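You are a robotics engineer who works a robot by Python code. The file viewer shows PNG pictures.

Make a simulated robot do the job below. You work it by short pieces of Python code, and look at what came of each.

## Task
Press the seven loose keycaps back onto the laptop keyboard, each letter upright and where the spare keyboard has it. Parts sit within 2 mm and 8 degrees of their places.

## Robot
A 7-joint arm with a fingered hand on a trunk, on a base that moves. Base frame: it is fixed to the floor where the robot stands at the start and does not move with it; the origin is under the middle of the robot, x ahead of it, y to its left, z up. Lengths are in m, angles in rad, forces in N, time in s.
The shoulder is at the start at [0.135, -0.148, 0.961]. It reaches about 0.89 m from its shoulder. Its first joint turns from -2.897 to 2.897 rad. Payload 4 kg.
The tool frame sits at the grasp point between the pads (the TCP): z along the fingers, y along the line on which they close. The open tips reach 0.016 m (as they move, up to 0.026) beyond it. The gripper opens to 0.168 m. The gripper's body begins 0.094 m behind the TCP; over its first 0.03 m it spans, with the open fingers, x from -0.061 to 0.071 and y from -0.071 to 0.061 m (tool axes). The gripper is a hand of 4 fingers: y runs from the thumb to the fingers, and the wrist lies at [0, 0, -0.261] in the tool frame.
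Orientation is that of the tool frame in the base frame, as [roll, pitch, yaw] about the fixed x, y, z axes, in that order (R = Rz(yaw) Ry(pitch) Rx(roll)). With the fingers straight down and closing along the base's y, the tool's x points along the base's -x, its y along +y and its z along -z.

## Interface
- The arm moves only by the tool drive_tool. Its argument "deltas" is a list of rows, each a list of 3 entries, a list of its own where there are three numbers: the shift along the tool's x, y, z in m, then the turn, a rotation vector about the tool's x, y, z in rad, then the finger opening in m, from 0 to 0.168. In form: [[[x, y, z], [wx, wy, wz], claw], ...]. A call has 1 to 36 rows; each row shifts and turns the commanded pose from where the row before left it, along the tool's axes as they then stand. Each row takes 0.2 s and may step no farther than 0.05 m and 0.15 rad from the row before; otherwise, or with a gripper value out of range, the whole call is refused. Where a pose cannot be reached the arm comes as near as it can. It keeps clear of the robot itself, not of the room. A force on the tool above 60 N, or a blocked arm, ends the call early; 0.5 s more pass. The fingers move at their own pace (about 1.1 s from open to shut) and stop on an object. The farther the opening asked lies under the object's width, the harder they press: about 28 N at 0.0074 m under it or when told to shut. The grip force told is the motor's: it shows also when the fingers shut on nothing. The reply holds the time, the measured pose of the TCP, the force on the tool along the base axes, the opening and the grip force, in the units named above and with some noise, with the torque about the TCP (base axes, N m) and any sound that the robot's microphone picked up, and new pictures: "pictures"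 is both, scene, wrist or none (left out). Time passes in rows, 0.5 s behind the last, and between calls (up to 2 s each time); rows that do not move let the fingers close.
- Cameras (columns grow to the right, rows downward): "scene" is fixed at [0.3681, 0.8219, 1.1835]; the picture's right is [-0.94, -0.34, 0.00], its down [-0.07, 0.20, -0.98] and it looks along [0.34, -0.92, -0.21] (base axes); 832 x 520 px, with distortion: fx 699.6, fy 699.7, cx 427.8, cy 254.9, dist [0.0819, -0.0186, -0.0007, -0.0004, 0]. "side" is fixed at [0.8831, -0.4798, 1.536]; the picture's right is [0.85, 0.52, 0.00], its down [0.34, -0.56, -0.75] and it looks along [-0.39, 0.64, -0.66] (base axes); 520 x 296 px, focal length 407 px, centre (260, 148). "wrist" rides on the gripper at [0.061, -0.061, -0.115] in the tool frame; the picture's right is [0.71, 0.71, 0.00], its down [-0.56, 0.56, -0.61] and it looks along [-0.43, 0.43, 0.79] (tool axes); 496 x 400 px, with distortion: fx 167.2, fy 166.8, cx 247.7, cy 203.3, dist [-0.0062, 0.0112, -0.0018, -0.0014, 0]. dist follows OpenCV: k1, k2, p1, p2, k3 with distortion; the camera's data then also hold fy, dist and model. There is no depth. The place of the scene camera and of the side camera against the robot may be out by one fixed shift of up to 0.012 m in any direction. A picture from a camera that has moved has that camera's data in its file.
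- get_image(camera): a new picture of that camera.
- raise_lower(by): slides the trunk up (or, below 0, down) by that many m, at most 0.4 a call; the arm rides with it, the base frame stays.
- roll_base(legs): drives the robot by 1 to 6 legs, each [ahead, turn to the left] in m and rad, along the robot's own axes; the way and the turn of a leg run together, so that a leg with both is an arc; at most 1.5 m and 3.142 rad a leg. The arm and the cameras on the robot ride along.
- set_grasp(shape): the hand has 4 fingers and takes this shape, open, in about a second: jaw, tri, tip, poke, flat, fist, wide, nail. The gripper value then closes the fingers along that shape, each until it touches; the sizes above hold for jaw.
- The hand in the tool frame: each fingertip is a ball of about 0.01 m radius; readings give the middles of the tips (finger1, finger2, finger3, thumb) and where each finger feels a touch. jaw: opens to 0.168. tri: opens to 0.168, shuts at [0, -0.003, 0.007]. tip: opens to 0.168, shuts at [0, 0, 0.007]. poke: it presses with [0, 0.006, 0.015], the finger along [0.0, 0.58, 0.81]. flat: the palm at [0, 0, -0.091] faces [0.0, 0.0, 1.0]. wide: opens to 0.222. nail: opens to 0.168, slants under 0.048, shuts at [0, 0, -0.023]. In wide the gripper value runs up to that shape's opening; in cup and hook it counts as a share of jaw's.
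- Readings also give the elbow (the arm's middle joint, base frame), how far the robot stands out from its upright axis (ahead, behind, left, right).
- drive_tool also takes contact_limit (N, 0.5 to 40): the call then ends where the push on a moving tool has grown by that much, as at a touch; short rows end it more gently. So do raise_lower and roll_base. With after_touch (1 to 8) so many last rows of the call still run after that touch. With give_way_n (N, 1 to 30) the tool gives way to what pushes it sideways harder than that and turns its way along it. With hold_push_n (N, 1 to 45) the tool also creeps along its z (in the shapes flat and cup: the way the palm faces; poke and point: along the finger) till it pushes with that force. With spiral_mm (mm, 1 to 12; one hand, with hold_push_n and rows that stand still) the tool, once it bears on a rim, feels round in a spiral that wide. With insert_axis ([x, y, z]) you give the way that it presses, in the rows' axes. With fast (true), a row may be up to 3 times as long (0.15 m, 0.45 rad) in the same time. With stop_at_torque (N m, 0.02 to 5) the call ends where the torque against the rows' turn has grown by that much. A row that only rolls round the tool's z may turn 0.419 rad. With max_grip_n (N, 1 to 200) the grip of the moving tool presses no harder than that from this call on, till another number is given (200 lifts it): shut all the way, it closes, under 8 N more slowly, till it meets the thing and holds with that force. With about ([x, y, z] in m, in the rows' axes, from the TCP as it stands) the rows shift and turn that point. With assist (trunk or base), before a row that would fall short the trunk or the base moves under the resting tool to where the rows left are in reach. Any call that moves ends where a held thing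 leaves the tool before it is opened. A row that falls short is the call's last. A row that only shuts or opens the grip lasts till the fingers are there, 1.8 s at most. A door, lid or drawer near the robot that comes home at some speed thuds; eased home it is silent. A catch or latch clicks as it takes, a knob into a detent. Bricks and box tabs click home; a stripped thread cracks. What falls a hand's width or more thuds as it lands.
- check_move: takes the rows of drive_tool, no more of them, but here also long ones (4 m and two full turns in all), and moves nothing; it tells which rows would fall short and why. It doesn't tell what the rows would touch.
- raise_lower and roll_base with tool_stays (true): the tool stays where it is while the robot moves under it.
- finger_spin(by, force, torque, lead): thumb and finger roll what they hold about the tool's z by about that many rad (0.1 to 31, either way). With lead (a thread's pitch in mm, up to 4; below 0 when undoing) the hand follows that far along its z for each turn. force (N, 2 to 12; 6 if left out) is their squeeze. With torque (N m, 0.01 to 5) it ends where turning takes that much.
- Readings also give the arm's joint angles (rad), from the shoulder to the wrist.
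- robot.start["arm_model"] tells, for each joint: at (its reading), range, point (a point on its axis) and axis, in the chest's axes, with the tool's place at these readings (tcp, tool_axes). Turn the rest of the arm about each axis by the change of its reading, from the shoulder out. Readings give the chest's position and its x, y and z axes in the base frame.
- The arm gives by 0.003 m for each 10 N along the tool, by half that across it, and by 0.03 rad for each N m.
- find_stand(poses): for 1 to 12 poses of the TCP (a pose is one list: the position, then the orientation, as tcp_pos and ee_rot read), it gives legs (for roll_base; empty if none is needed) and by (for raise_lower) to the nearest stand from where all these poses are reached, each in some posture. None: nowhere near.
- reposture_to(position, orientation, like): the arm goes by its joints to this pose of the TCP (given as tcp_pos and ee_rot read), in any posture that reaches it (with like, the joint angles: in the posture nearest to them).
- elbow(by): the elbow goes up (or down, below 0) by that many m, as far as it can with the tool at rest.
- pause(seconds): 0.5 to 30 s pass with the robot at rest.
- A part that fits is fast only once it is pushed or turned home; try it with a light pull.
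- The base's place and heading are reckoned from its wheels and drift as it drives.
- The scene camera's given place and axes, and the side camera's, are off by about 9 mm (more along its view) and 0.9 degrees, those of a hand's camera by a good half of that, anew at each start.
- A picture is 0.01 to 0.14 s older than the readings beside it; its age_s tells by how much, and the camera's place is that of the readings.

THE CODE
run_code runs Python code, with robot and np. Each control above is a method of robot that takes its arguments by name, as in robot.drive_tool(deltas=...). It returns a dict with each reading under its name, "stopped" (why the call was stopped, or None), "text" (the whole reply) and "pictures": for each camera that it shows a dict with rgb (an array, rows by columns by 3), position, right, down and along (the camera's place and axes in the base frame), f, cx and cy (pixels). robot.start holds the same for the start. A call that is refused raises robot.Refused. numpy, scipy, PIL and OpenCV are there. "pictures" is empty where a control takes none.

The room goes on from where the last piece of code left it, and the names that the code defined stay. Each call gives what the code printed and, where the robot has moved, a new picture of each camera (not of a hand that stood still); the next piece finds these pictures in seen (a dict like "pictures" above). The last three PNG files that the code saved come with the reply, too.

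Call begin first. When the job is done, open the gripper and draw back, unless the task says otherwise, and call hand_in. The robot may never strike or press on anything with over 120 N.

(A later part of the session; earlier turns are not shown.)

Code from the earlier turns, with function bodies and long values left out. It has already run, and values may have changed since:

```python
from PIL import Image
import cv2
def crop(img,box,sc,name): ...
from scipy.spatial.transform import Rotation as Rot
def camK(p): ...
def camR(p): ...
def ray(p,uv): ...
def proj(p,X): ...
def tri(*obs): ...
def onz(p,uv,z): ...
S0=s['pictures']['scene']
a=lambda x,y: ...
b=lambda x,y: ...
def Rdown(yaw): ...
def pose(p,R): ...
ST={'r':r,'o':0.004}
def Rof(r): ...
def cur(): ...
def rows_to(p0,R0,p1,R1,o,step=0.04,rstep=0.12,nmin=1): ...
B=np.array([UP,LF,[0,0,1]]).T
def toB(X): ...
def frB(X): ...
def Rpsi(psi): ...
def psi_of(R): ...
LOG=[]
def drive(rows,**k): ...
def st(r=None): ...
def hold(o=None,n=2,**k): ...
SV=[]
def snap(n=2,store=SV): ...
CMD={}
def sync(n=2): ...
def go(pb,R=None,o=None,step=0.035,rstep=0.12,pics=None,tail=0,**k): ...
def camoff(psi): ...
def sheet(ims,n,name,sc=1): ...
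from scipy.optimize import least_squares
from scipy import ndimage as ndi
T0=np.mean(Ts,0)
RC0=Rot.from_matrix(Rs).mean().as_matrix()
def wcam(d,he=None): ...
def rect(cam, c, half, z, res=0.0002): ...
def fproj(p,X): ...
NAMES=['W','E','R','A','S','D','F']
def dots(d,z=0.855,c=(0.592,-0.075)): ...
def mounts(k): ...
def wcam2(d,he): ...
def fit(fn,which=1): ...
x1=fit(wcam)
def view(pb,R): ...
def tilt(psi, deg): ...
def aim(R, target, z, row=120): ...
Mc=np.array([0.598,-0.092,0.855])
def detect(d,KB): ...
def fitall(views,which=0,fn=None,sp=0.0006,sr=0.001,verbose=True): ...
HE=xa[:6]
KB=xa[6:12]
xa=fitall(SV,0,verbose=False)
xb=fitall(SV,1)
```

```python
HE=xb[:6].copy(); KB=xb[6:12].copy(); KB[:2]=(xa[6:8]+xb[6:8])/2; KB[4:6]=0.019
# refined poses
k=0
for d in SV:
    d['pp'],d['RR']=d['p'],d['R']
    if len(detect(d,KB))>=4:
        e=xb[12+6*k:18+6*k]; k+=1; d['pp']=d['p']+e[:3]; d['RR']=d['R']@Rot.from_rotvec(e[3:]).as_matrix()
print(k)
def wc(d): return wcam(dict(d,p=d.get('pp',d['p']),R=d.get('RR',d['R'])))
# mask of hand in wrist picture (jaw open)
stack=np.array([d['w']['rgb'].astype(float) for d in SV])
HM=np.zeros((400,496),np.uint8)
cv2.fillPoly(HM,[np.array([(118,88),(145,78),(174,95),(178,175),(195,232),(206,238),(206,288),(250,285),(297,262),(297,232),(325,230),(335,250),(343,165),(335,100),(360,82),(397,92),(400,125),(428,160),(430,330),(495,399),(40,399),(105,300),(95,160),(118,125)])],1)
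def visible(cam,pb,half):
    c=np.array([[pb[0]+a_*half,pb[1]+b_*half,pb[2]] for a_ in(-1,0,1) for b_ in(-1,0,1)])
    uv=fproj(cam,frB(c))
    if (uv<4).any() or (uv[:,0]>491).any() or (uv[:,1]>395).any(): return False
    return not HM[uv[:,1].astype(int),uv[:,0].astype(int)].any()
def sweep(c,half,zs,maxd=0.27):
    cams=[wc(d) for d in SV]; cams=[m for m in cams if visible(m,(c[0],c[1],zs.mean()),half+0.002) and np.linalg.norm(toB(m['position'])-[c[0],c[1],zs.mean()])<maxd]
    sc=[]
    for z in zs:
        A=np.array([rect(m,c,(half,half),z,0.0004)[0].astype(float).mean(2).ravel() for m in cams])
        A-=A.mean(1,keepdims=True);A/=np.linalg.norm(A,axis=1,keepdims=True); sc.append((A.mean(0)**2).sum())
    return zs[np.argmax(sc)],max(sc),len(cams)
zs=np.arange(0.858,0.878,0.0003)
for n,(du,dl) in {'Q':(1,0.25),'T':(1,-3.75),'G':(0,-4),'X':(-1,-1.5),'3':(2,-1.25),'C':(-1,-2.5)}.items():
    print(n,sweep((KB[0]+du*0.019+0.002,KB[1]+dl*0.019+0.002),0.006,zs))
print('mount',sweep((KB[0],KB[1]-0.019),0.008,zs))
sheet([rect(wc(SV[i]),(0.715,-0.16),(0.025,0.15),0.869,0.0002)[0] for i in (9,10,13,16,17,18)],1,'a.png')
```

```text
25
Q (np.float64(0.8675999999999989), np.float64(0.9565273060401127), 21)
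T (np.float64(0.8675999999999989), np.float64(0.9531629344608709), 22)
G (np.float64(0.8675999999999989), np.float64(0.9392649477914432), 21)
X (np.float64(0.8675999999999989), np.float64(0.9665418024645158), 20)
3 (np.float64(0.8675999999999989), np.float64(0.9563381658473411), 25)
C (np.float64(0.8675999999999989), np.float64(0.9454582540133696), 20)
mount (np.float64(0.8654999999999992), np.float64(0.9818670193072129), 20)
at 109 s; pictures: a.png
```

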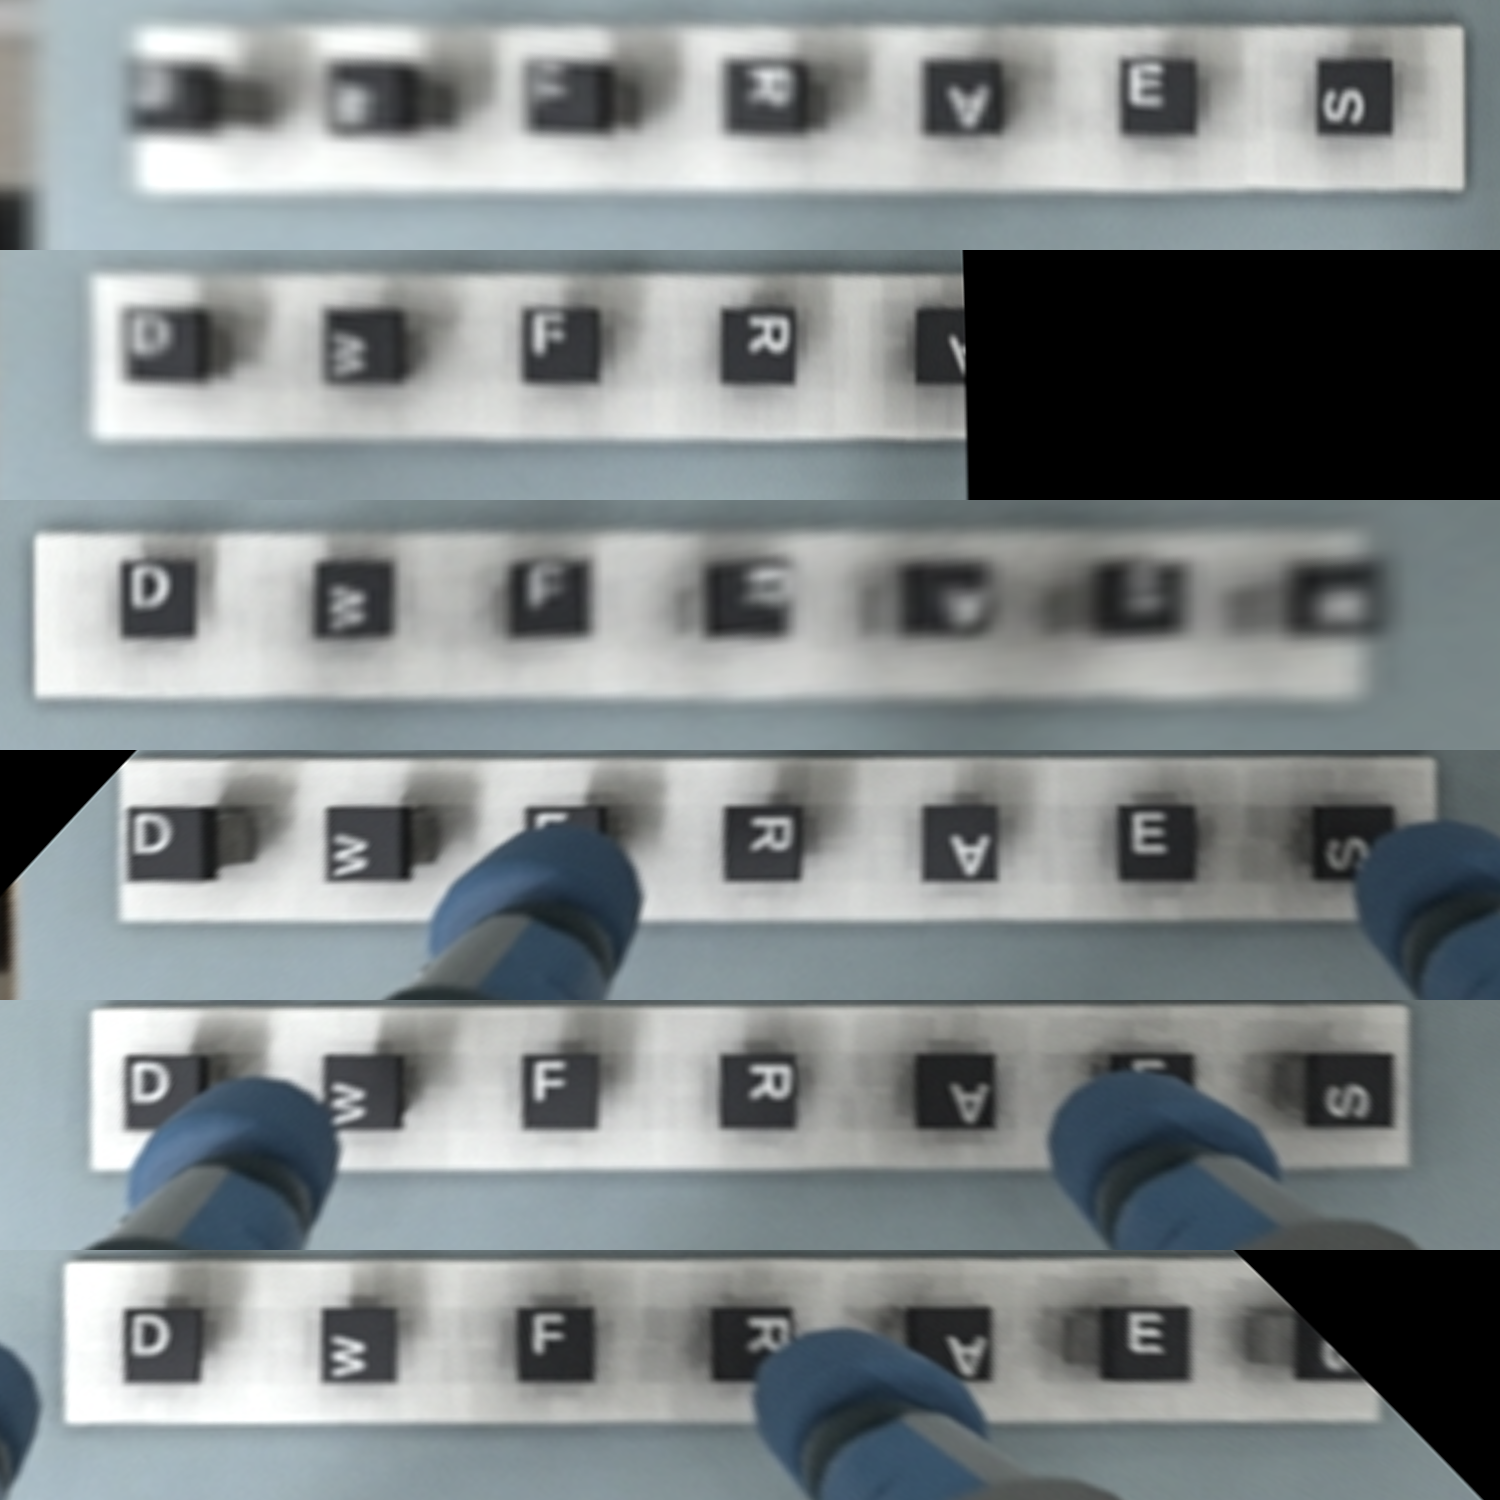

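```python
CN=['D','W','F','R','A','E','S']
zs=np.arange(0.860,0.878,0.0003)
CAP={}
for i,n in enumerate(CN):
    c=(0.7208,-0.0425-0.04*i)
    print(n,sweep(c,0.006,zs,0.23))
for nm,c in {'strip corner':(0.737,-0.0225),'strip corner2':(0.702,-0.0225),'strip corner3':(0.702,-0.3)}.items():
    print(nm,sweep(c,0.008,np.arange(0.84,0.865,0.0005),0.25))
print('kb corner',sweep((0.645,-0.017),0.004,np.arange(0.85,0.875,0.0005),0.25))
sc=[robot.get_image(camera='scene')['pictures']['scene']['rgb'].astype(float) for _ in range(6)]
m=np.mean(sc,0).astype(np.uint8)
crop(m,(330,385,400,460),14,'a.png'); crop(m,(430,380,530,460),14,'b.png')
```

```text
D (np.float64(0.8683999999999991), np.float64(0.9342458333754889), 7)
W (np.float64(0.868699999999999), np.float64(0.9386480756913194), 9)
F (np.float64(0.8677999999999991), np.float64(0.8683713311223573), 8)
R (np.float64(0.868699999999999), np.float64(0.9101918660981307), 6)
A (np.float64(0.868699999999999), np.float64(0.9032073239614182), 5)
E (np.float64(0.8680999999999991), np.float64(0.9072342493427374), 4)
S (np.float64(0.868999999999999), np.float64(0.7912378872123016), 3)
strip corner (np.float64(0.8539999999999984), np.float64(0.8997316365120827), 7)
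strip corner2 (np.float64(0.8529999999999985), np.float64(0.9710973608953002), 4)
strip corner3 (np.float64(0.8549999999999983), np.float64(0.9730053375041714), 2)
kb corner (np.float64(0.8614999999999987), np.float64(0.962942725363187), 14)
at 109 s; pictures: a.png, b.png
```

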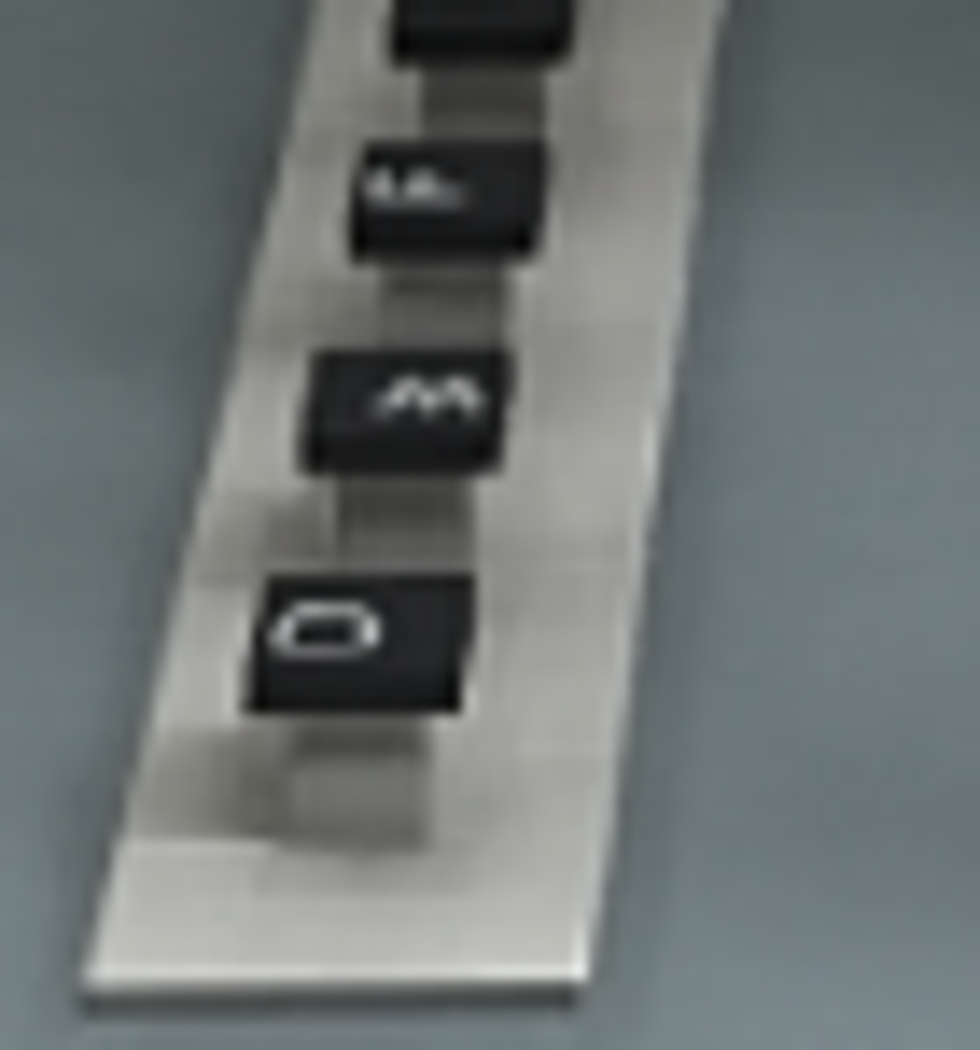

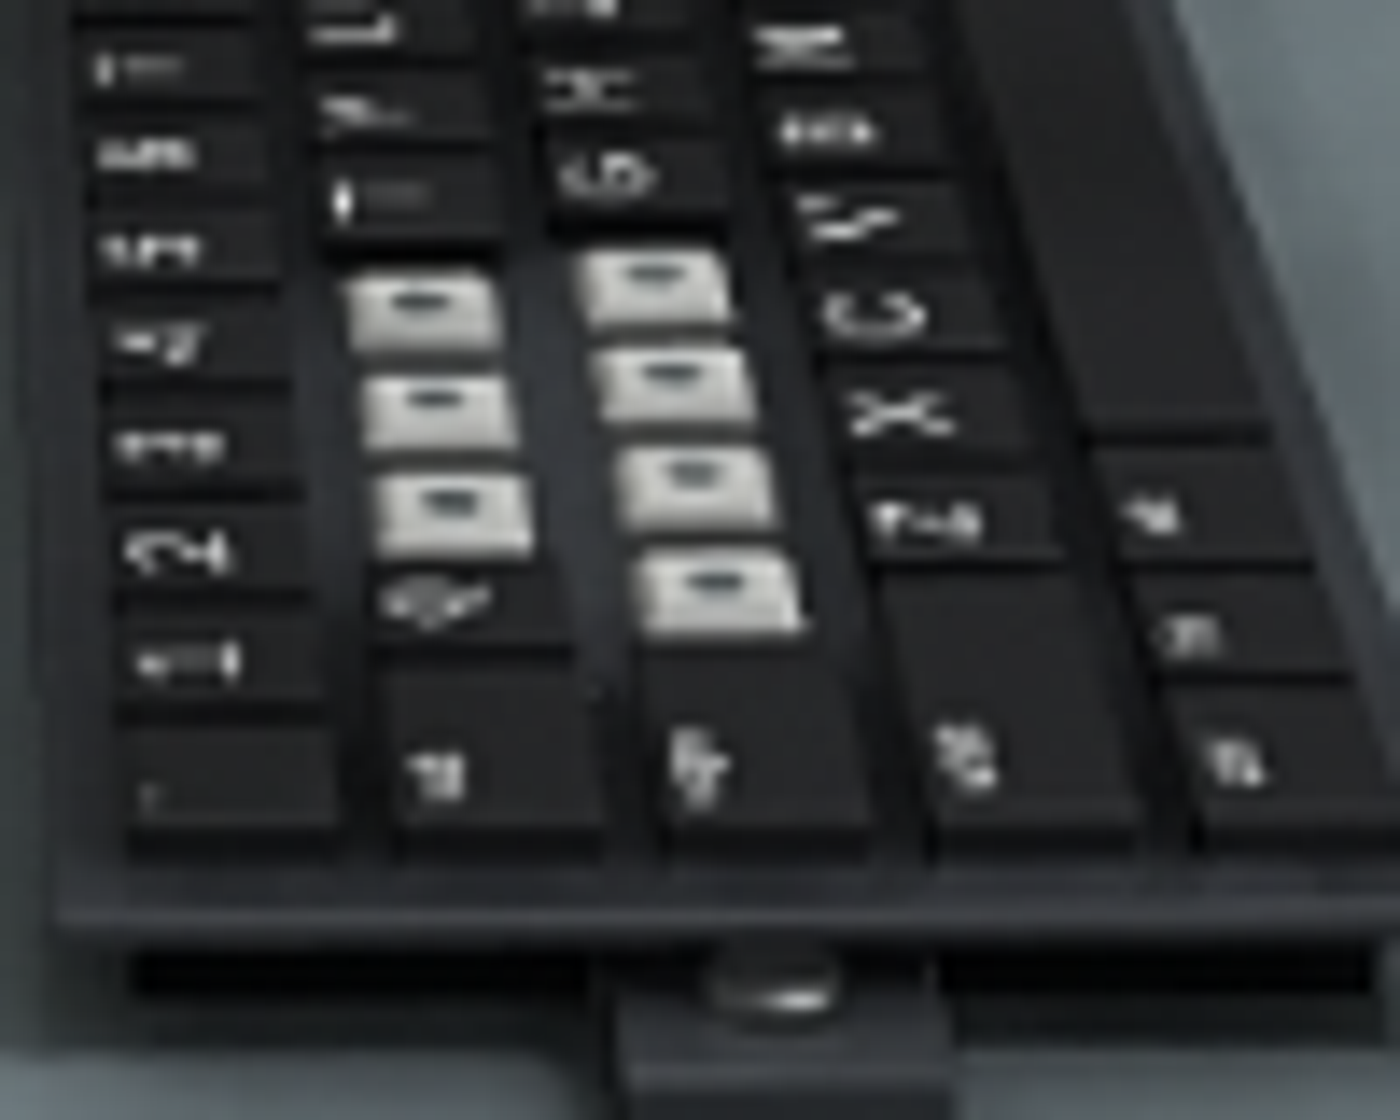

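```python
go([0.62,-0.09,1.0],-90); st()
print(ST['r']['joint angles'],ST['r']['elbow'])
r=robot.elbow(by=0.15); ST['r']=r; print(r['joint angles'],r['elbow'],r['stopped']); st()
ST['r']=robot.set_grasp(shape='tip')
for o,g in [(0.024,5),(0.0,2),(0.024,5),(0.0,3),(0.024,5),(0.0,5),(0.024,5)]:
    r=hold(o,3,max_grip_n=g); print(o,g,r['time'],r['opening'],r['grasp_force'],r['fingertips'])
print(r['text'])
```

```text
t 112.0 B [ 0.6164 -0.0908  1.0018] psi -89.82 z [-0.0026  0.001  -1.    ] F [-0.5, 0.4, 0.2] op 0.1675 g 0.0 stop None {}
[1.796, -1.953, 0.592, 0.991, -0.182, 1.562, 0.312] [0.3629, -0.0106, 1.2291]
[1.463, -1.681, 0.337, 1.442, -0.005, 1.367, 0.197] [0.366, -0.0155, 1.2861] None
t 114.0 B [ 0.6161 -0.0904  1.0019] psi -89.93 z [-0.0026 -0.001  -1.    ] F [-0.4, 0.4, 0.4] op 0.1675 g 0.1 stop None {}
0.024 5 117.6 0.0221 0.0 [[0.1239, 0.0, -0.0125], [-0.0004, 0.0223, 0.0071], [-0.124, -0.0004, -0.0135], [0.0003, -0.0214, 0.0072]]
0.0 2 119.0 0.0001 2.6 [[0.1203, -0.0001, -0.0094], [-0.0002, 0.0095, 0.0056], [-0.1201, -0.0001, -0.0088], [0.0009, -0.0076, 0.006]]
0.024 5 120.4 0.0241 0.0 [[0.1242, 0.0001, -0.0137], [0.0003, 0.0212, 0.0062], [-0.124, 0.0004, -0.0124], [-0.0001, -0.0203, 0.0069]]
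0.0 3 122.3 0.0 3.3 [[0.1143, 0.001, -0.0038], [-0.0004, 0.0086, 0.0066], [-0.1142, -0.0002, -0.0041], [-0.0001, -0.0067, 0.0066]]
0.024 5 123.7 0.0245 0.1 [[0.1249, 0.0006, -0.0126], [0.0001, 0.0212, 0.006], [-0.1244, 0.0005, -0.0115], [0.0005, -0.0222, 0.0073]]
0.0 5 125.6 0.0002 5.4 [[0.1104, -0.0004, -0.0019], [0.0, 0.008, 0.0059], [-0.1121, -0.0001, -0.0029], [-0.0004, -0.006, 0.0065]]
0.024 5 127.0 0.0231 0.0 [[0.1239, -0.0005, -0.0114], [-0.0003, 0.0207, 0.0069], [-0.1246, -0.0003, -0.012], [0.0, -0.0208, 0.0074]]
time: 127.0
tcp_pos: [0.6071, 0.1385, 1.002]
ee_rot: [-3.139, 0.001, 1.942]
force: [-0.7, -0.1, 0.0]
mean force: [-0.08, -0.19, -0.25]
ft_torque: [0.01, 0.02, 0.0]
opening: 0.0231
grasp_force: 0.0
shape: tip
fingertips: [[0.1239, -0.0005, -0.0114], [-0.0003, 0.0207, 0.0069], [-0.1246, -0.0003, -0.012], [0.0, -0.0208, 0.0074]]
joint angles: [1.463, -1.681, 0.337, 1.442, -0.005, 1.367, 0.197]
elbow: [0.366, -0.0155, 1.2861]
joints allow a turn about the tool's z of: [2.793, -3.142]
trunk travel left (down, up): [-0.536, 0.054]
robot x, y, heading: [0.1329, 0.0468, 0.344]
stands out: [0.547, 0.257, 0.267, 0.267]
chest position: [0.1338, 0.0495, 1.0518]
chest axes: [[0.9412, 0.3379, 0.0], [-0.3379, 0.9412, 0.0], [0.0, 0.0, 1.0]]
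at 127 s; pictures: scene, wrist, side
```

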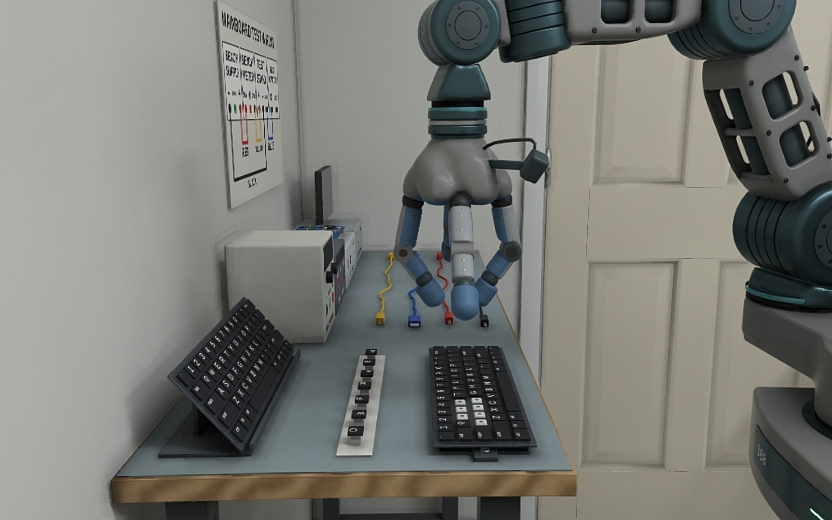

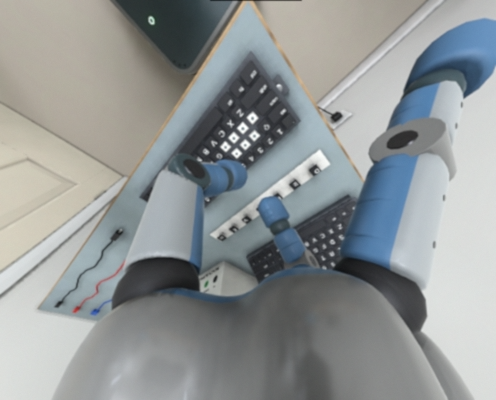

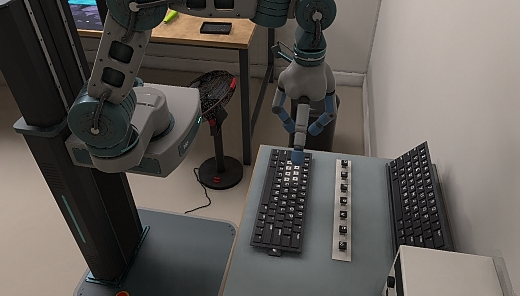

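```python
ZC=0.8685
def edges(im,res):
    g=im.astype(float).mean(2); n=g.shape[0]; c=n//2; k=int(0.0075/res)
    dark=np.percentile(g[c-k//2:c+k//2,c-k//2:c+k//2],15)
    out=[]
    for A in (g,g[::-1],g.T,g.T[::-1]):
        es=[]
        for j in range(c-int(k*.6),c+int(k*.6),2):
            pr=A[:c,j]; gr=-np.diff(ndi.gaussian_filter1d(pr,1.0)); lo=c-k-int(0.0028/res); hi=c-k+int(0.0016/res)
            i=lo+gr[lo:hi].argmax(); w=np.clip(gr[i-4:i+5],0,None); es.append((w*np.arange(i-4,i+5)).sum()/w.sum()+1)
        out.append((c-np.median(es))*res)
    return out # +u,-u,+l,-l half extents
rowsE=[]
for i,n in enumerate(CN):
    c=np.array([0.7208,-0.0425-0.0397*i,ZC])
    for j,d in enumerate(SV):
        m=wc(d); v=toB(m['position'])-c
        if visible(m,c,0.010) and np.hypot(v[0],v[1])/v[2]<0.4:
            e=edges(rect(m,c,(0.014,0.014),ZC,0.0002)[0],0.0002)
            rowsE.append((i,c,v[:2]/v[2],e)); print(n,j,v[:2]/v[2],np.array(e)*1000)
def resE(x):
    out=[]
    for i,c,t,e in rowsE:
        cu,cl=x[2+2*i],x[3+2*i]; h,th=x[:2]
        out+=[cu+h+th*max(t[0],0)-e[0],-cu+h+th*max(-t[0],0)-e[1],cl+h+th*max(t[1],0)-e[2],-cl+h+th*max(-t[1],0)-e[3]]
    return np.array(out)*1000
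q=least_squares(resE,np.r_[0.0075,0.004,np.zeros(14)],x_scale=1e-3); print(q.x[:2],q.fun.std())
CP=np.array([[0.7208+q.x[2+2*i],-0.0425-0.0397*i+q.x[3+2*i],ZC] for i in range(7)]); print(CP); print(np.diff(CP[:,1]))
```

```text
D 0 [-0.3037  0.0405] [7.7294 8.449  8.1461 7.0115]
D 13 [-0.2393  0.1549] [7.7249 8.2737 8.3564 6.8501]
D 18 [ 0.0653 -0.2392] [7.6484 7.4404 7.9186 8.0643]
D 19 [0.0578 0.1364] [8.2615 6.9932 8.3953 6.9086]
W 0 [-0.3037  0.2326] [7.3723 8.2789 8.4733 6.6162]
W 14 [-0.2244 -0.004 ] [7.8401 7.8878 8.2287 7.0277]
W 18 [0.0653 0.0063] [7.7872 7.4323 7.8583 7.3753]
W 19 [0.0578 0.3826] [8.1601 7.0144 9.09   6.9811]
W 23 [-0.3935 -0.0621] [7.5695 8.3255 7.9767 7.0554]
F 10 [-0.1567 -0.2304] [8.0602 7.5979 7.6243 8.0853]
F 14 [-0.2244  0.2151] [8.4307 7.6618 8.6278 6.9999]
F 17 [ 0.074  -0.1171] [8.4313 6.8284 7.4711 7.9736]
F 18 [0.0653 0.2518] [7.8136 7.3759 8.4184 7.2592]
R 10 [-0.1567 -0.0098] [7.9738 7.6898 7.5368 7.7253]
R 16 [ 0.0742 -0.2476] [8.0281 7.1868 7.0047 8.9965]
R 17 [0.074  0.1303] [8.458  6.7384 7.6361 8.1943]
A 8 [-0.3486  0.0117] [8.0083 8.0474 7.1921 7.8697]
A 16 [ 0.0742 -0.0016] [8.1462 7.2124 6.7643 8.3039]
A 17 [0.074  0.3777] [8.5266 6.6677 8.2131 7.9974]
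E 9 [-0.1647 -0.1692] [7.9433 7.9841 7.1812 8.4123]
E 15 [ 0.056  -0.0695] [7.5742 7.6538 6.1774 9.1908]
E 16 [0.0742 0.2443] [8.2629 7.1901 7.313  8.6084]
S 9 [-0.1647  0.0499] [7.4601 7.7931 7.3565 7.9525]
S 15 [0.056  0.1759] [7.5126 7.6322 6.6957 8.8765]
[0.0075 0.0031] 0.2499077213457694
[[ 0.721  -0.042   0.8685]
 [ 0.721  -0.0817  0.8685]
 [ 0.7213 -0.1217  0.8685]
 [ 0.7213 -0.162   0.8685]
 [ 0.7214 -0.2018  0.8685]
 [ 0.721  -0.2419  0.8685]
 [ 0.7208 -0.2816  0.8685]]
[-0.0397 -0.04   -0.0403 -0.0398 -0.0401 -0.0396]
at 127 s; pictures: none, as the robot has not moved
```

```python
camB=toB(S0['position']); print(camB)
pb=np.array([0.635,0.29,1.09]); v=camB-pb; el=np.arctan2(v[2],v[1])
R=Rpsi(-90)
for sg in (1,-1):
    Rt=R@Rot.from_rotvec([0,sg*(el+0.0),0]).as_matrix()
    if (B.T@Rt[:,0])[2]>0: break
print(B.T@Rt)
print(robot.check_move(deltas=rows_to(CMD['p'],CMD['R'],frB(pb),Rt,0.016))['text'])
go([0.62,0.0,1.06],-90,0.016)
r=go(pb,Rt,0.016); OUT={}
r=hold(0.014,3,pictures='both'); OUT['tip']=r; st(); print(r['fingertips'])
ST['r']=robot.set_grasp(shape='poke'); r=hold(0.014,3,pictures='both'); OUT['poke']=r; st(); print(r['fingertips'])
ims=[]
for k in OUT:
    r=OUT[k]; Rr=Rof(r); p=np.array(r['tcp_pos'])
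    yy,zz=np.meshgrid(0.04-np.arange(800)*1e-4,-0.03+np.arange(600)*1e-4)
    X=p+yy.reshape(-1,1)*Rr[:,1]+zz.reshape(-1,1)*Rr[:,2]
    uv=fproj(r['pictures']['scene'],X).reshape(600,800,2).astype(np.float32)
    im=cv2.remap(r['pictures']['scene']['rgb'],uv[...,0],uv[...,1],cv2.INTER_CUBIC).copy()
    for i in range(0,800,50): im[:,i]=(255,255,0) if i==400 else (im[:,i]*0.6+100)
    for i in range(0,600,50): im[i]=(255,255,0) if i==300 else (im[i]*0.6+100)
    ims.append(im)
sheet(ims,2,'a.png')
```

```text
[0.6404 0.6332 1.1835]
[[ 0.      1.      0.    ]
 [ 0.9648 -0.      0.2629]
 [ 0.2629  0.     -0.9648]]
every row is in reach
fingertips at the last pose, as now bent (base frame): [[0.441, 0.608, 1.135], [0.502, 0.509, 1.084], [0.528, 0.385, 1.07], [0.463, 0.493, 1.085]]
t 131.9 B [0.628  0.2569 1.0887] psi -90.00 z [ 0.0005  0.2348 -0.972 ] F [-0.29, -0.09, 0.14] op 0.013 g 0.0 stop None {}
[[0.1236, 0.0002, -0.0127], [-0.0007, 0.0162, 0.0057], [-0.1243, 0.0002, -0.0125], [0.0008, -0.0178, 0.0064]]
t 139.2 B [0.6279 0.257  1.0887] psi -90.00 z [ 0.0005  0.2348 -0.972 ] F [0.01, 0.03, -0.03] op 0.0 g 0.0 stop None {}
[[0.0216, 0.0007, -0.0262], [-0.0003, 0.0207, -0.0267], [-0.0212, 0.0005, -0.0266], [-0.0002, 0.0002, 0.0068]]
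at 139 s; pictures: scene, wrist, side, a.png
```

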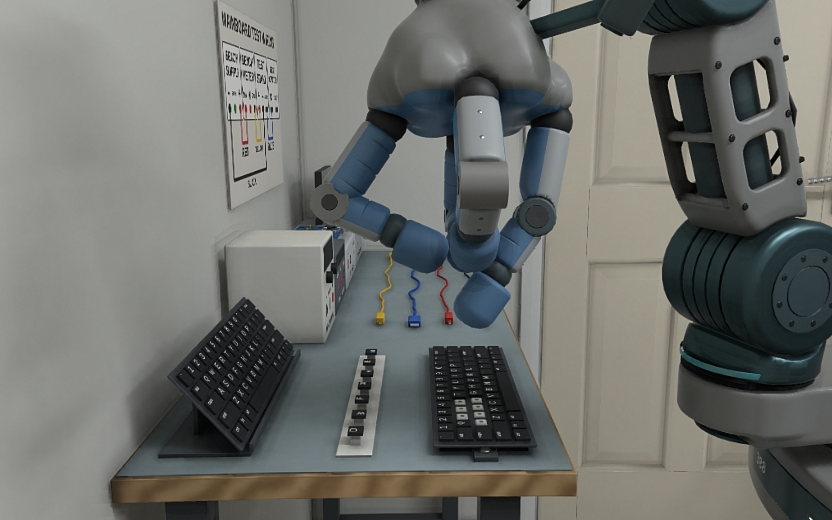

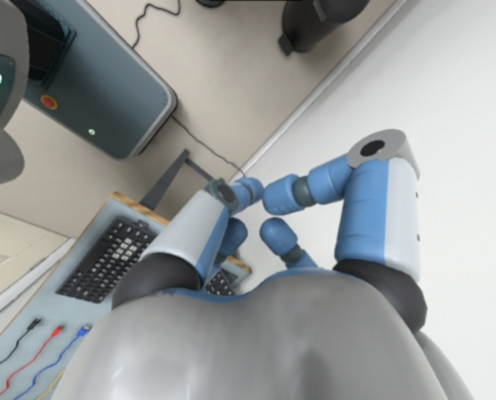

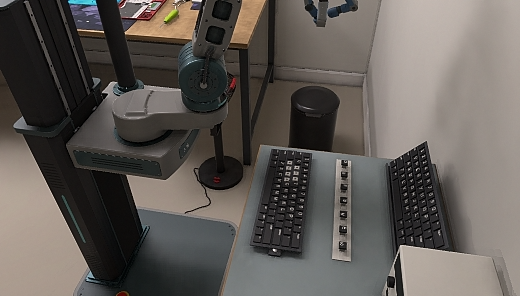

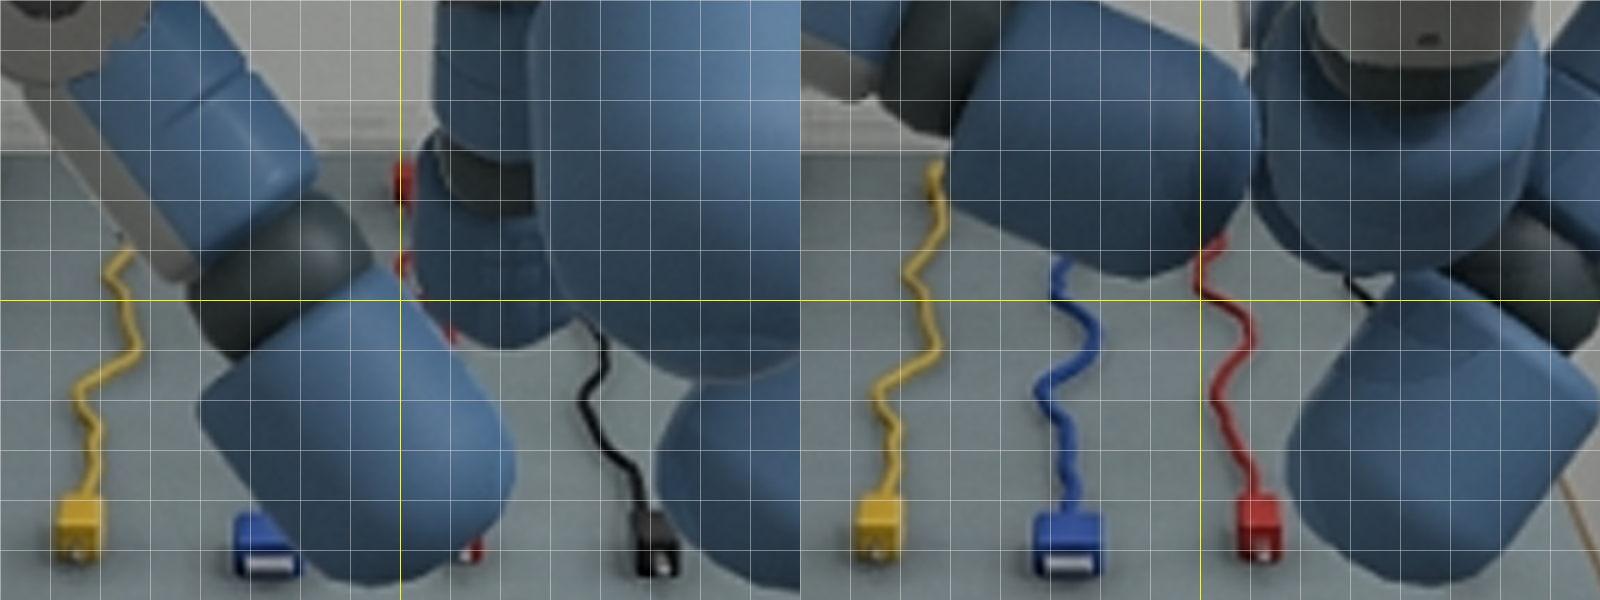

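```python
for l in LOG[-4:]: print(l['text'],'\n')
print(set(k for l in LOG for k in l))
```

```text
time: 128.7
tcp_pos: [0.5748, 0.224, 1.0608]
ee_rot: [-3.141, 0.001, 1.942]
force: [-1.0, -0.2, -0.2]
ft_torque: [0.03, 0.0, 0.01]
opening: 0.0165
grasp_force: 0.0
shape: tip
fingertips: [[0.1239, -0.0005, -0.0114], [0.0002, 0.0169, 0.007], [-0.1246, -0.0003, -0.012], [0.0002, -0.017, 0.006]]
joint angles: [1.208, -1.627, 0.288, 1.292, -0.155, 1.564, 0.546]
elbow: [0.3775, 0.0209, 1.2895]
joints allow a turn about the tool's z of: [3.84, -4.538]
trunk travel left (down, up): [-0.528, 0.062]
robot x, y, heading: [0.1329, 0.0468, 0.344]
stands out: [0.543, 0.257, 0.267, 0.267]
chest position: [0.133, 0.0484, 1.0462]
chest axes: [[0.9412, 0.3378, 0.0], [-0.3378, 0.9412, 0.0], [0.0, 0.0, 1.0]] 

time: 130.9
tcp_pos: [0.4929, 0.4666, 1.0887]
ee_rot: [3.141, -0.237, 1.941]
force: [0.1, -0.3, 0.0]
ft_torque: [-0.01, 0.02, 0.02]
opening: 0.0165
grasp_force: 0.1
shape: tip
fingertips: [[0.1239, -0.0005, -0.0114], [0.0002, 0.0169, 0.007], [-0.1246, -0.0003, -0.012], [0.0002, -0.017, 0.006]]
joint angles: [-0.223, -0.126, 0.199, 1.316, -1.482, 1.346, 1.808]
elbow: [0.3974, 0.2147, 1.2913]
out of reach, approached as far as the arm can: row 9 (row 9: joint 5 at its end (1 is at the shoulder); short by 0.035 m and 0.035 rad)
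joints allow a turn about the tool's z of: [1.222, -4.887]
trunk travel left (down, up): [-0.528, 0.062]
robot x, y, heading: [0.1329, 0.0468, 0.344]
stands out: [0.548, 0.257, 0.402, 0.267]
chest position: [0.133, 0.0495, 1.0437]
chest axes: [[0.9412, 0.3379, -0.0003], [-0.3379, 0.9412, 0.0001], [0.0003, 0.0, 1.0]] 

time: 131.9
tcp_pos: [0.4926, 0.4666, 1.0887]
ee_rot: [3.141, -0.237, 1.941]
force: [0.0, -0.5, -0.9]
mean force: [-0.29, -0.09, 0.14]
ft_torque: [-0.01, -0.01, -0.01]
opening: 0.013
grasp_force: 0.0
shape: tip
fingertips: [[0.1236, 0.0002, -0.0127], [-0.0007, 0.0162, 0.0057], [-0.1243, 0.0002, -0.0125], [0.0008, -0.0178, 0.0064]]
joint angles: [-0.222, -0.127, 0.199, 1.318, -1.48, 1.346, 1.808]
elbow: [0.3974, 0.2147, 1.2913]
joints allow a turn about the tool's z of: [1.222, -4.887]
trunk travel left (down, up): [-0.528, 0.062]
robot x, y, heading: [0.1329, 0.0468, 0.344]
stands out: [0.547, 0.257, 0.402, 0.267]
chest position: [0.1327, 0.0496, 1.0437]
chest axes: [[0.9412, 0.3379, 0.0], [-0.3379, 0.9412, -0.0001], [0.0, 0.0001, 1.0]] 

time: 139.2
tcp_pos: [0.4925, 0.4667, 1.0887]
ee_rot: [3.141, -0.237, 1.941]
force: [0.0, -0.3, 0.0]
mean force: [0.01, 0.03, -0.03]
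ft_torque: [-0.02, -0.03, -0.02]
opening: 0.0
grasp_force: 0.0
shape: poke
fingertips: [[0.0216, 0.0007, -0.0262], [-0.0003, 0.0207, -0.0267], [-0.0212, 0.0005, -0.0266], [-0.0002, 0.0002, 0.0068]]
joint angles: [-0.222, -0.127, 0.199, 1.318, -1.48, 1.346, 1.808]
elbow: [0.3974, 0.2147, 1.2913]
joints allow a turn about the tool's z of: [1.222, -4.887]
trunk travel left (down, up): [-0.528, 0.062]
robot x, y, heading: [0.1329, 0.0468, 0.344]
stands out: [0.572, 0.257, 0.35, 0.267]
chest position: [0.1327, 0.0496, 1.0437]
chest axes: [[0.9412, 0.3379, 0.0], [-0.3379, 0.9412, -0.0001], [0.0, 0.0001, 1.0]] 

{'out of reach, approached as far as the arm can', 'grasp_force', 'joint angles', "joints allow a turn about the tool's z of", 'time', 'elbow', 'robot x, y, heading', 'trunk travel left (down, up)', 'ee_rot', 'shape', 'stopped', 'chest position', 'mean force', 'text', 'force', 'opening', 'chest axes', 'fingertips', 'ft_torque', 'stands out', 'tcp_pos'}
at 139 s; pictures: none, as the robot has not moved
```

```python
def short(r): return any(k.startswith('out of reach') for k in r)
def go(pb,R=None,o=None,step=0.035,rstep=0.12,pics=None,tail=0,**k):
    p0,R0=CMD['p'],CMD['R']
    if R is None: R=R0
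    elif np.isscalar(R): R=Rpsi(R)
    o=ST['o'] if o is None else o
    rows=rows_to(p0,R0,frB(pb),R,o,step,rstep)+[[[0,0,0],[0,0,0],float(o)]]*tail
    assert len(rows)<=36
    if pics: k['pictures']=pics
    r=drive(rows,**k)
    if r['stopped'] or short(r):
        print('STOPPED',r['stopped'],[v for kk,v in r.items() if kk.startswith('out of')]); CMD['p'],CMD['R']=cur()
        if short(r): raise RuntimeError('short')
        return r
    CMD['p'],CMD['R']=frB(pb),R
    return r
CMD['p'],CMD['R']=cur()
go([0.6,0.05,1.08],-90); st()
P=pose(frB([0.62,-0.06,1.06]),Rpsi(-90))
r=robot.reposture_to(position=P[:3],orientation=P[3:],like=[0.55,-0.6,-0.04,1.8,0.0,1.4,0.0]); ST['r']=r; st(); print(r['joint angles'])
CMD['p'],CMD['R']=frB([0.62,-0.06,1.06]),Rpsi(-90)
ST['r']=robot.set_grasp(shape='tip'); hold(0.026,3,max_grip_n=2); st()
CP=np.array([[0.7211,-0.0418-0.04*i,ZC] for i in range(7)])
go([CP[0,0],CP[0,1],0.92],-90); PK=[]; d=snap(store=PK); st(); print(d['r']['joint angles'])
crop(d['w']['rgb'],(170,120,350,280),6,'a.png')
```

```text
t 141.7 B [0.599  0.0481 1.0782] psi -89.87 z [ 0.0006  0.006  -1.    ] F [1.2, -0.5, -1.1] op 0.0 g 0.0 stop None {}
t 143.7 B [ 0.6218 -0.0601  1.0606] psi -89.82 z [-0.0026 -0.     -1.    ] F [0.6, -0.5, 0.4] op 0.0 g 0.0 stop None {}
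[0.574, -0.735, -0.152, 1.803, 0.009, 1.494, 0.124]
t 147.6 B [ 0.6218 -0.0601  1.0606] psi -89.82 z [-0.0026 -0.     -1.    ] F [0.02, -0.08, -0.01] op 0.0249 g 0.0 stop None {}
t 149.5 B [ 0.7195 -0.0416  0.9186] psi -89.87 z [-0.0016 -0.002  -1.    ] F [0.05, -0.31, -0.04] op 0.0243 g 0.1 stop None {}
[0.494, -0.641, 0.286, 1.782, 0.002, 1.075, 0.115]
at 150 s; pictures: scene, wrist, side, a.png
```

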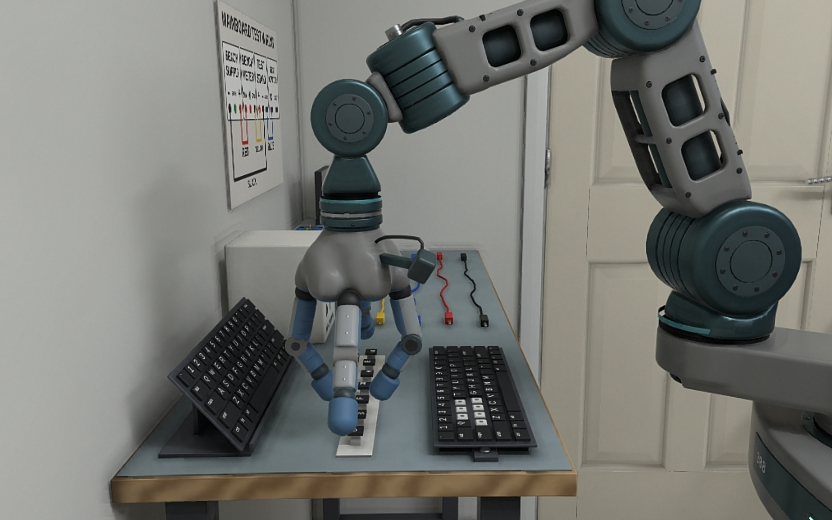

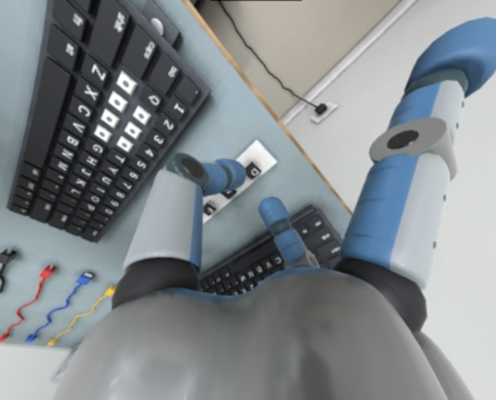

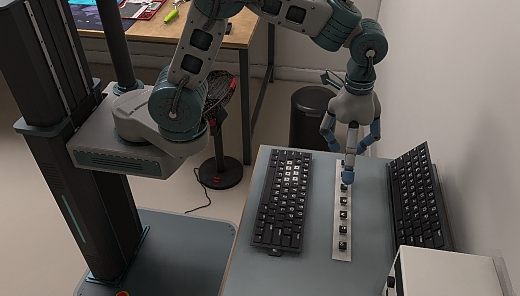

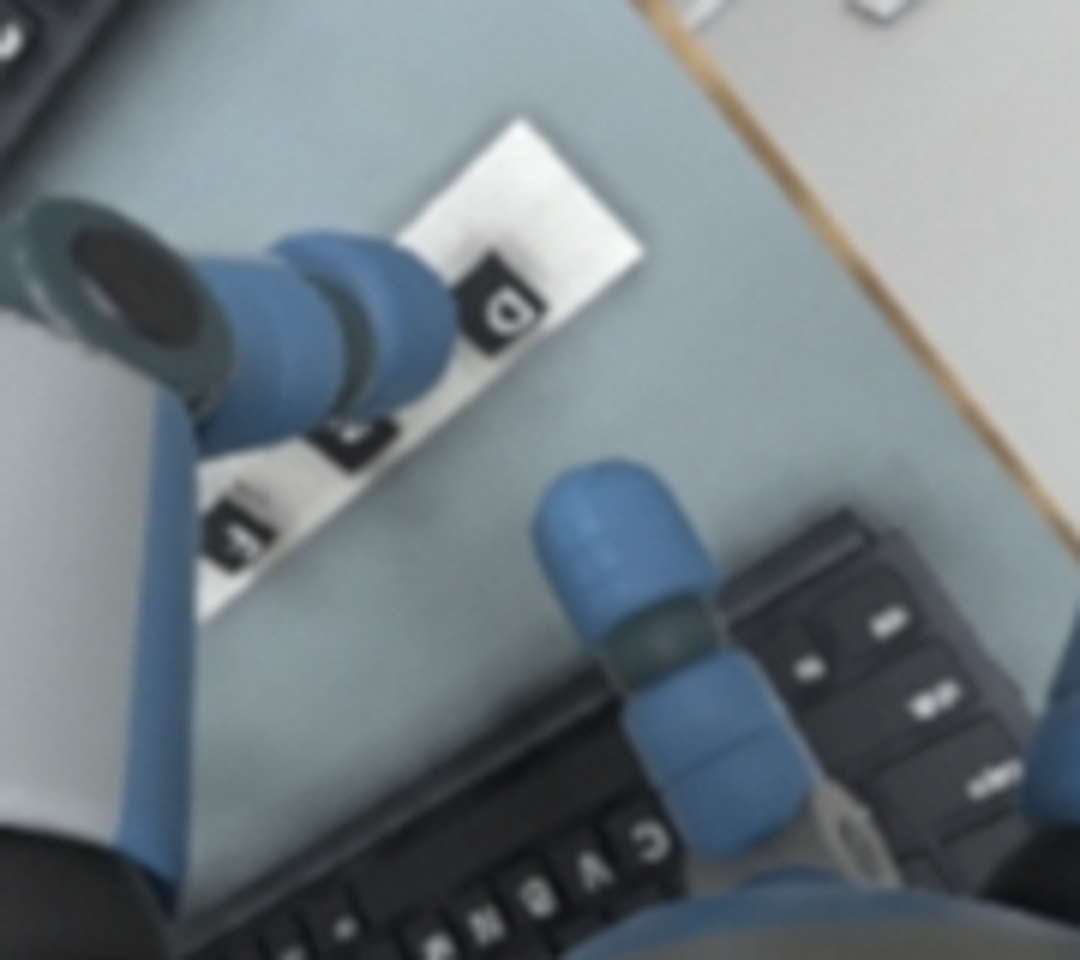

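```python
ZK=0.8676; RES=0.0003; HT=0.0072
def keypos(row,col): # row 0 = A row
    c,s_=np.cos(KB[3]),np.sin(KB[3]); a_,b_=row*0.019,-col*0.019
    return np.array([KB[0]+c*a_-s_*b_,KB[1]+s_*a_+c*b_,ZK])
LM={}
for j,ch in enumerate('1234567890'): LM[ch]=keypos(2,-0.75+j)
for j,ch in enumerate('QWERTYUIOP'): LM[ch]=keypos(1,-0.25+j)
for j,ch in enumerate('ASDFGHJKL'): LM[ch]=keypos(0,j)
for j,ch in enumerate('ZXCVBNM'): LM[ch]=keypos(-1,0.5+j)
SEAT={n:LM[n].copy() for n in NAMES}
for n in NAMES: del LM[n]
for n in LM: LM[n]=LM[n]+[0.0018,0.0016,0]
LM['tab']=keypos(1,-1.75)+[0.003,0,0]; LM['caps']=keypos(0,-1.7)+[0.003,0,0]; LM['shift']=keypos(-1,-1.7)+[0.003,0,0]
def gray(im): return im.astype(np.float32).mean(2)
TM={}
good=[d for d in SV if not np.array_equal(d['pp'],d['p'])]
for n,c in LM.items():
    A=[];W=[]
    for d in good:
        m=wc(d); dist=np.linalg.norm(toB(m['position'])-c)
        if visible(m,c,0.009) and dist<0.26:
            g=gray(rect(m,c,(HT,HT),ZK,RES)[0]); A.append((g-g.mean())/g.std()); W.append(dist**-4)
    if len(A)>=3: TM[n]=np.average(A,0,W).astype(np.float32)
print(len(TM))
def match(cam,c,T,sr=0.0036):
    uv=fproj(cam,frB(c))[0]
    if not(12<uv[0]<484 and 12<uv[1]<388) and cam['rgb'].shape[1]==496: return None
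    h=T.shape[0]*RES/2
    g=gray(rect(cam,c,(h+sr,h+sr),c[2],RES)[0]); S=cv2.matchTemplate(g,T,cv2.TM_CCOEFF_NORMED)
    y,x=np.unravel_index(S.argmax(),S.shape)
    if y in(0,S.shape[0]-1) or x in(0,S.shape[1]-1): return None
    dy=0.5*(S[y-1,x]-S[y+1,x])/(S[y-1,x]-2*S[y,x]+S[y+1,x]); dx=0.5*(S[y,x-1]-S[y,x+1])/(S[y,x-1]-2*S[y,x]+S[y,x+1])
    k=(S.shape[0]-1)/2
    return c+np.array([-(y+dy-k)*RES,-(x+dx-k)*RES,0]),S[y,x]
def locate(d,verbose=True,th=0.85):
    cam=wcam(d); X=[];UV=[];NN=[]
    for n,T in TM.items():
        if np.linalg.norm(toB(cam['position'])-LM[n])>0.25: continue
        m=match(cam,LM[n],T)
        if m and m[1]>th: X.append(frB(LM[n]));UV.append(fproj(cam,frB(m[0]))[0]);NN.append(n)
    if len(X)<3:
        print('few landmarks',NN); d['pp'],d['RR']=d['p'],d['R']; return toB(d['p'])
    X=np.array(X);UV=np.array(UV)
    def pr(e): return dict(d,p=d['p']+e[:3],R=d['R']@Rot.from_rotvec(e[3:]).as_matrix())
    def res(e): return np.r_[(fproj(wcam(pr(e)),X)-UV).ravel()/0.25,e[:3]/0.0006,e[3:]/0.001]
    q=least_squares(res,np.zeros(6),x_scale=1e-3,loss='soft_l1'); dd=pr(q.x); d['pp'],d['RR']=dd['p'],dd['R']
    if verbose: print('loc',len(NN),''.join(NN),'corr mm',toB(q.x[:3])*1000,'rms px %.2f'%(q.fun[:-6].std()*0.25),'->',toB(d['pp']),'psi %.2f'%psi_of(d['RR']))
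    return toB(d['pp'])
for d in SV[:8]:
    locate(dict(d)); print('     mounts',toB(d['pp']))
locate(PK[-1])
sheet([np.uint8(np.clip(T*50+80,0,255)) for T in TM.values()],12,'a.png',2)
```

```text
32
loc 18 1234567QTYGHXCVtabcapsshift corr mm [0.0538 0.1729 0.8276] rms px 0.06 -> [ 0.6646 -0.1183  0.9565] psi -135.12
     mounts [ 0.6644 -0.1184  0.956 ]
loc 27 12345678QTYUIGHJKZXCVBNMtabcapsshift corr mm [ 0.1256  0.0997 -0.6598] rms px 0.06 -> [ 0.5892 -0.142   0.9509] psi -135.14
     mounts [ 0.5892 -0.142   0.9514]
loc 27 12345678QTYUIGHJKZXCVBNMtabcapsshift corr mm [ 0.2011 -0.1356  0.4034] rms px 0.05 -> [ 0.5485 -0.1146  0.951 ] psi -179.89
     mounts [ 0.5485 -0.1147  0.9508]
loc 27 12345678QTYUIGHJKZXCVBNMtabcapsshift corr mm [-0.2809  0.0962 -0.4931] rms px 0.07 -> [ 0.6277 -0.1142  0.9499] psi -90.21
     mounts [ 0.6276 -0.1142  0.9502]
loc 20 1234567QTYGHZXCVBtabcapsshift corr mm [ 0.3829 -0.6259  0.2267] rms px 0.09 -> [ 0.644  -0.073   0.9499] psi -45.20
     mounts [ 0.6441 -0.073   0.9497]
loc 24 123456789QTYUIGHZXCVBtabcapsshift corr mm [-0.5961  1.0063  0.7593] rms px 0.07 -> [ 0.6274 -0.0335  0.9506] psi 0.15
     mounts [ 0.6275 -0.0336  0.9502]
loc 16 123456QTGZXCVtabcapsshift corr mm [1.3528 0.6161 0.3567] rms px 0.08 -> [ 0.5872 -0.0184  0.95  ] psi 45.11
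     mounts [ 0.5871 -0.0184  0.9495]
loc 17 123456QTGZXCVBtabcapsshift corr mm [-0.2591 -0.0969 -0.5685] rms px 0.07 -> [ 0.5881 -0.0303  0.9098] psi 45.11
     mounts [ 0.5881 -0.0303  0.91  ]
loc 20 1234567QTYGHZXCVBtabcapsshift corr mm [0.9386 0.7631 0.3355] rms px 0.09 -> [ 0.7204 -0.0408  0.9189] psi -89.80
at 150 s; pictures: a.png
```

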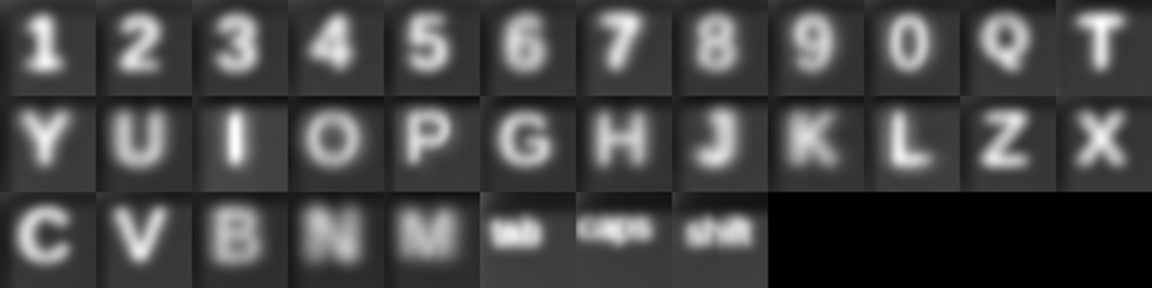

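```python
OFF=np.zeros(3)   # commanded minus true, bench frame
def servo(pb,psi=None,tol=0.0003,n=4,store=PK,verbose=True,**k):
    global OFF
    pb=np.array(pb,float)
    for i in range(n):
        r=go(pb+OFF,psi,**k)
        if r['stopped']: st(); d=snap(store=store); locate(d); return d
        d=snap(store=store); p=locate(d,verbose=False); e=pb-p
        if verbose: print('  servo',p,'err mm',e*1000,'psi %.2f'%psi_of(d['RR']),'F',d['r']['mean force'])
        if np.abs(e).max()<tol: break
        if i<n-1: OFF=OFF+e
    return d
d=servo([CP[0,0],CP[0,1],0.895],-90)
d=servo([CP[0,0],CP[0,1],0.8785],-90,step=0.004,contact_limit=2); st()
def tview(d,zt,half=0.02,res=0.00005):
    # picture of the plane z=zt of the tool, drawn with bench axes, centred on the tool axis
    c=toB(d['pp']+d['RR'][:,2]*zt); im,f=rect(wc(d),c,(half,half),c[2],res); return im.copy(),c
def box(im,c,cc,res=0.00005,h=0.0075,col=(255,0,0),th=0):
    n=im.shape[0]/2; P=[]
    for a_,b_ in((1,1),(1,-1),(-1,-1),(-1,1)):
        du=(a_*np.cos(th)-b_*np.sin(th))*h; dl=(a_*np.sin(th)+b_*np.cos(th))*h
        P.append((n-(cc[1]+dl-c[1])/res,n-(cc[0]+du-c[0])/res))
    cv2.polylines(im,[np.round(np.array(P)).astype(np.int32)],True,col,1); return im
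im,c=tview(d,toB(d['pp'])[2]-ZC); box(im,c,CP[0]); Image.fromarray(im).save('a.png')
crop(d['s']['rgb'],(290,370,420,480),8,'b.png')
```

```text
servo [ 0.7202 -0.0418  0.8933] err mm [ 0.932  -0.0018  1.6745] psi -89.83 F [0.21, -0.21, -0.4]
  servo [ 0.7211 -0.0419  0.8952] err mm [-0.0347  0.0756 -0.1891] psi -89.84 F [-0.05, -0.01, -0.32]
  servo [ 0.7213 -0.0408  0.8803] err mm [-0.2127 -1.0066 -1.8481] psi -89.84 F [0.15, -0.07, 0.12]
  servo [ 0.7213 -0.0421  0.8789] err mm [-0.245   0.3047 -0.3913] psi -89.85 F [0.05, -0.1, 0.39]
  servo [ 0.7214 -0.0421  0.8789] err mm [-0.2759  0.2685 -0.4141] psi -89.85 F [0.0, -0.17, 0.13]
  servo [ 0.7214 -0.042   0.8778] err mm [-0.2862  0.2234  0.7246] psi -89.84 F [-0.04, -0.13, -0.24]
t 156.7 B [ 0.7212 -0.0425  0.8782] psi -89.93 z [-0.0006 -0.001  -1.    ] F [-0.04, -0.13, -0.24] op 0.0243 g 0.1 stop None {}
at 157 s; pictures: scene, wrist, side, a.png, b.png
```

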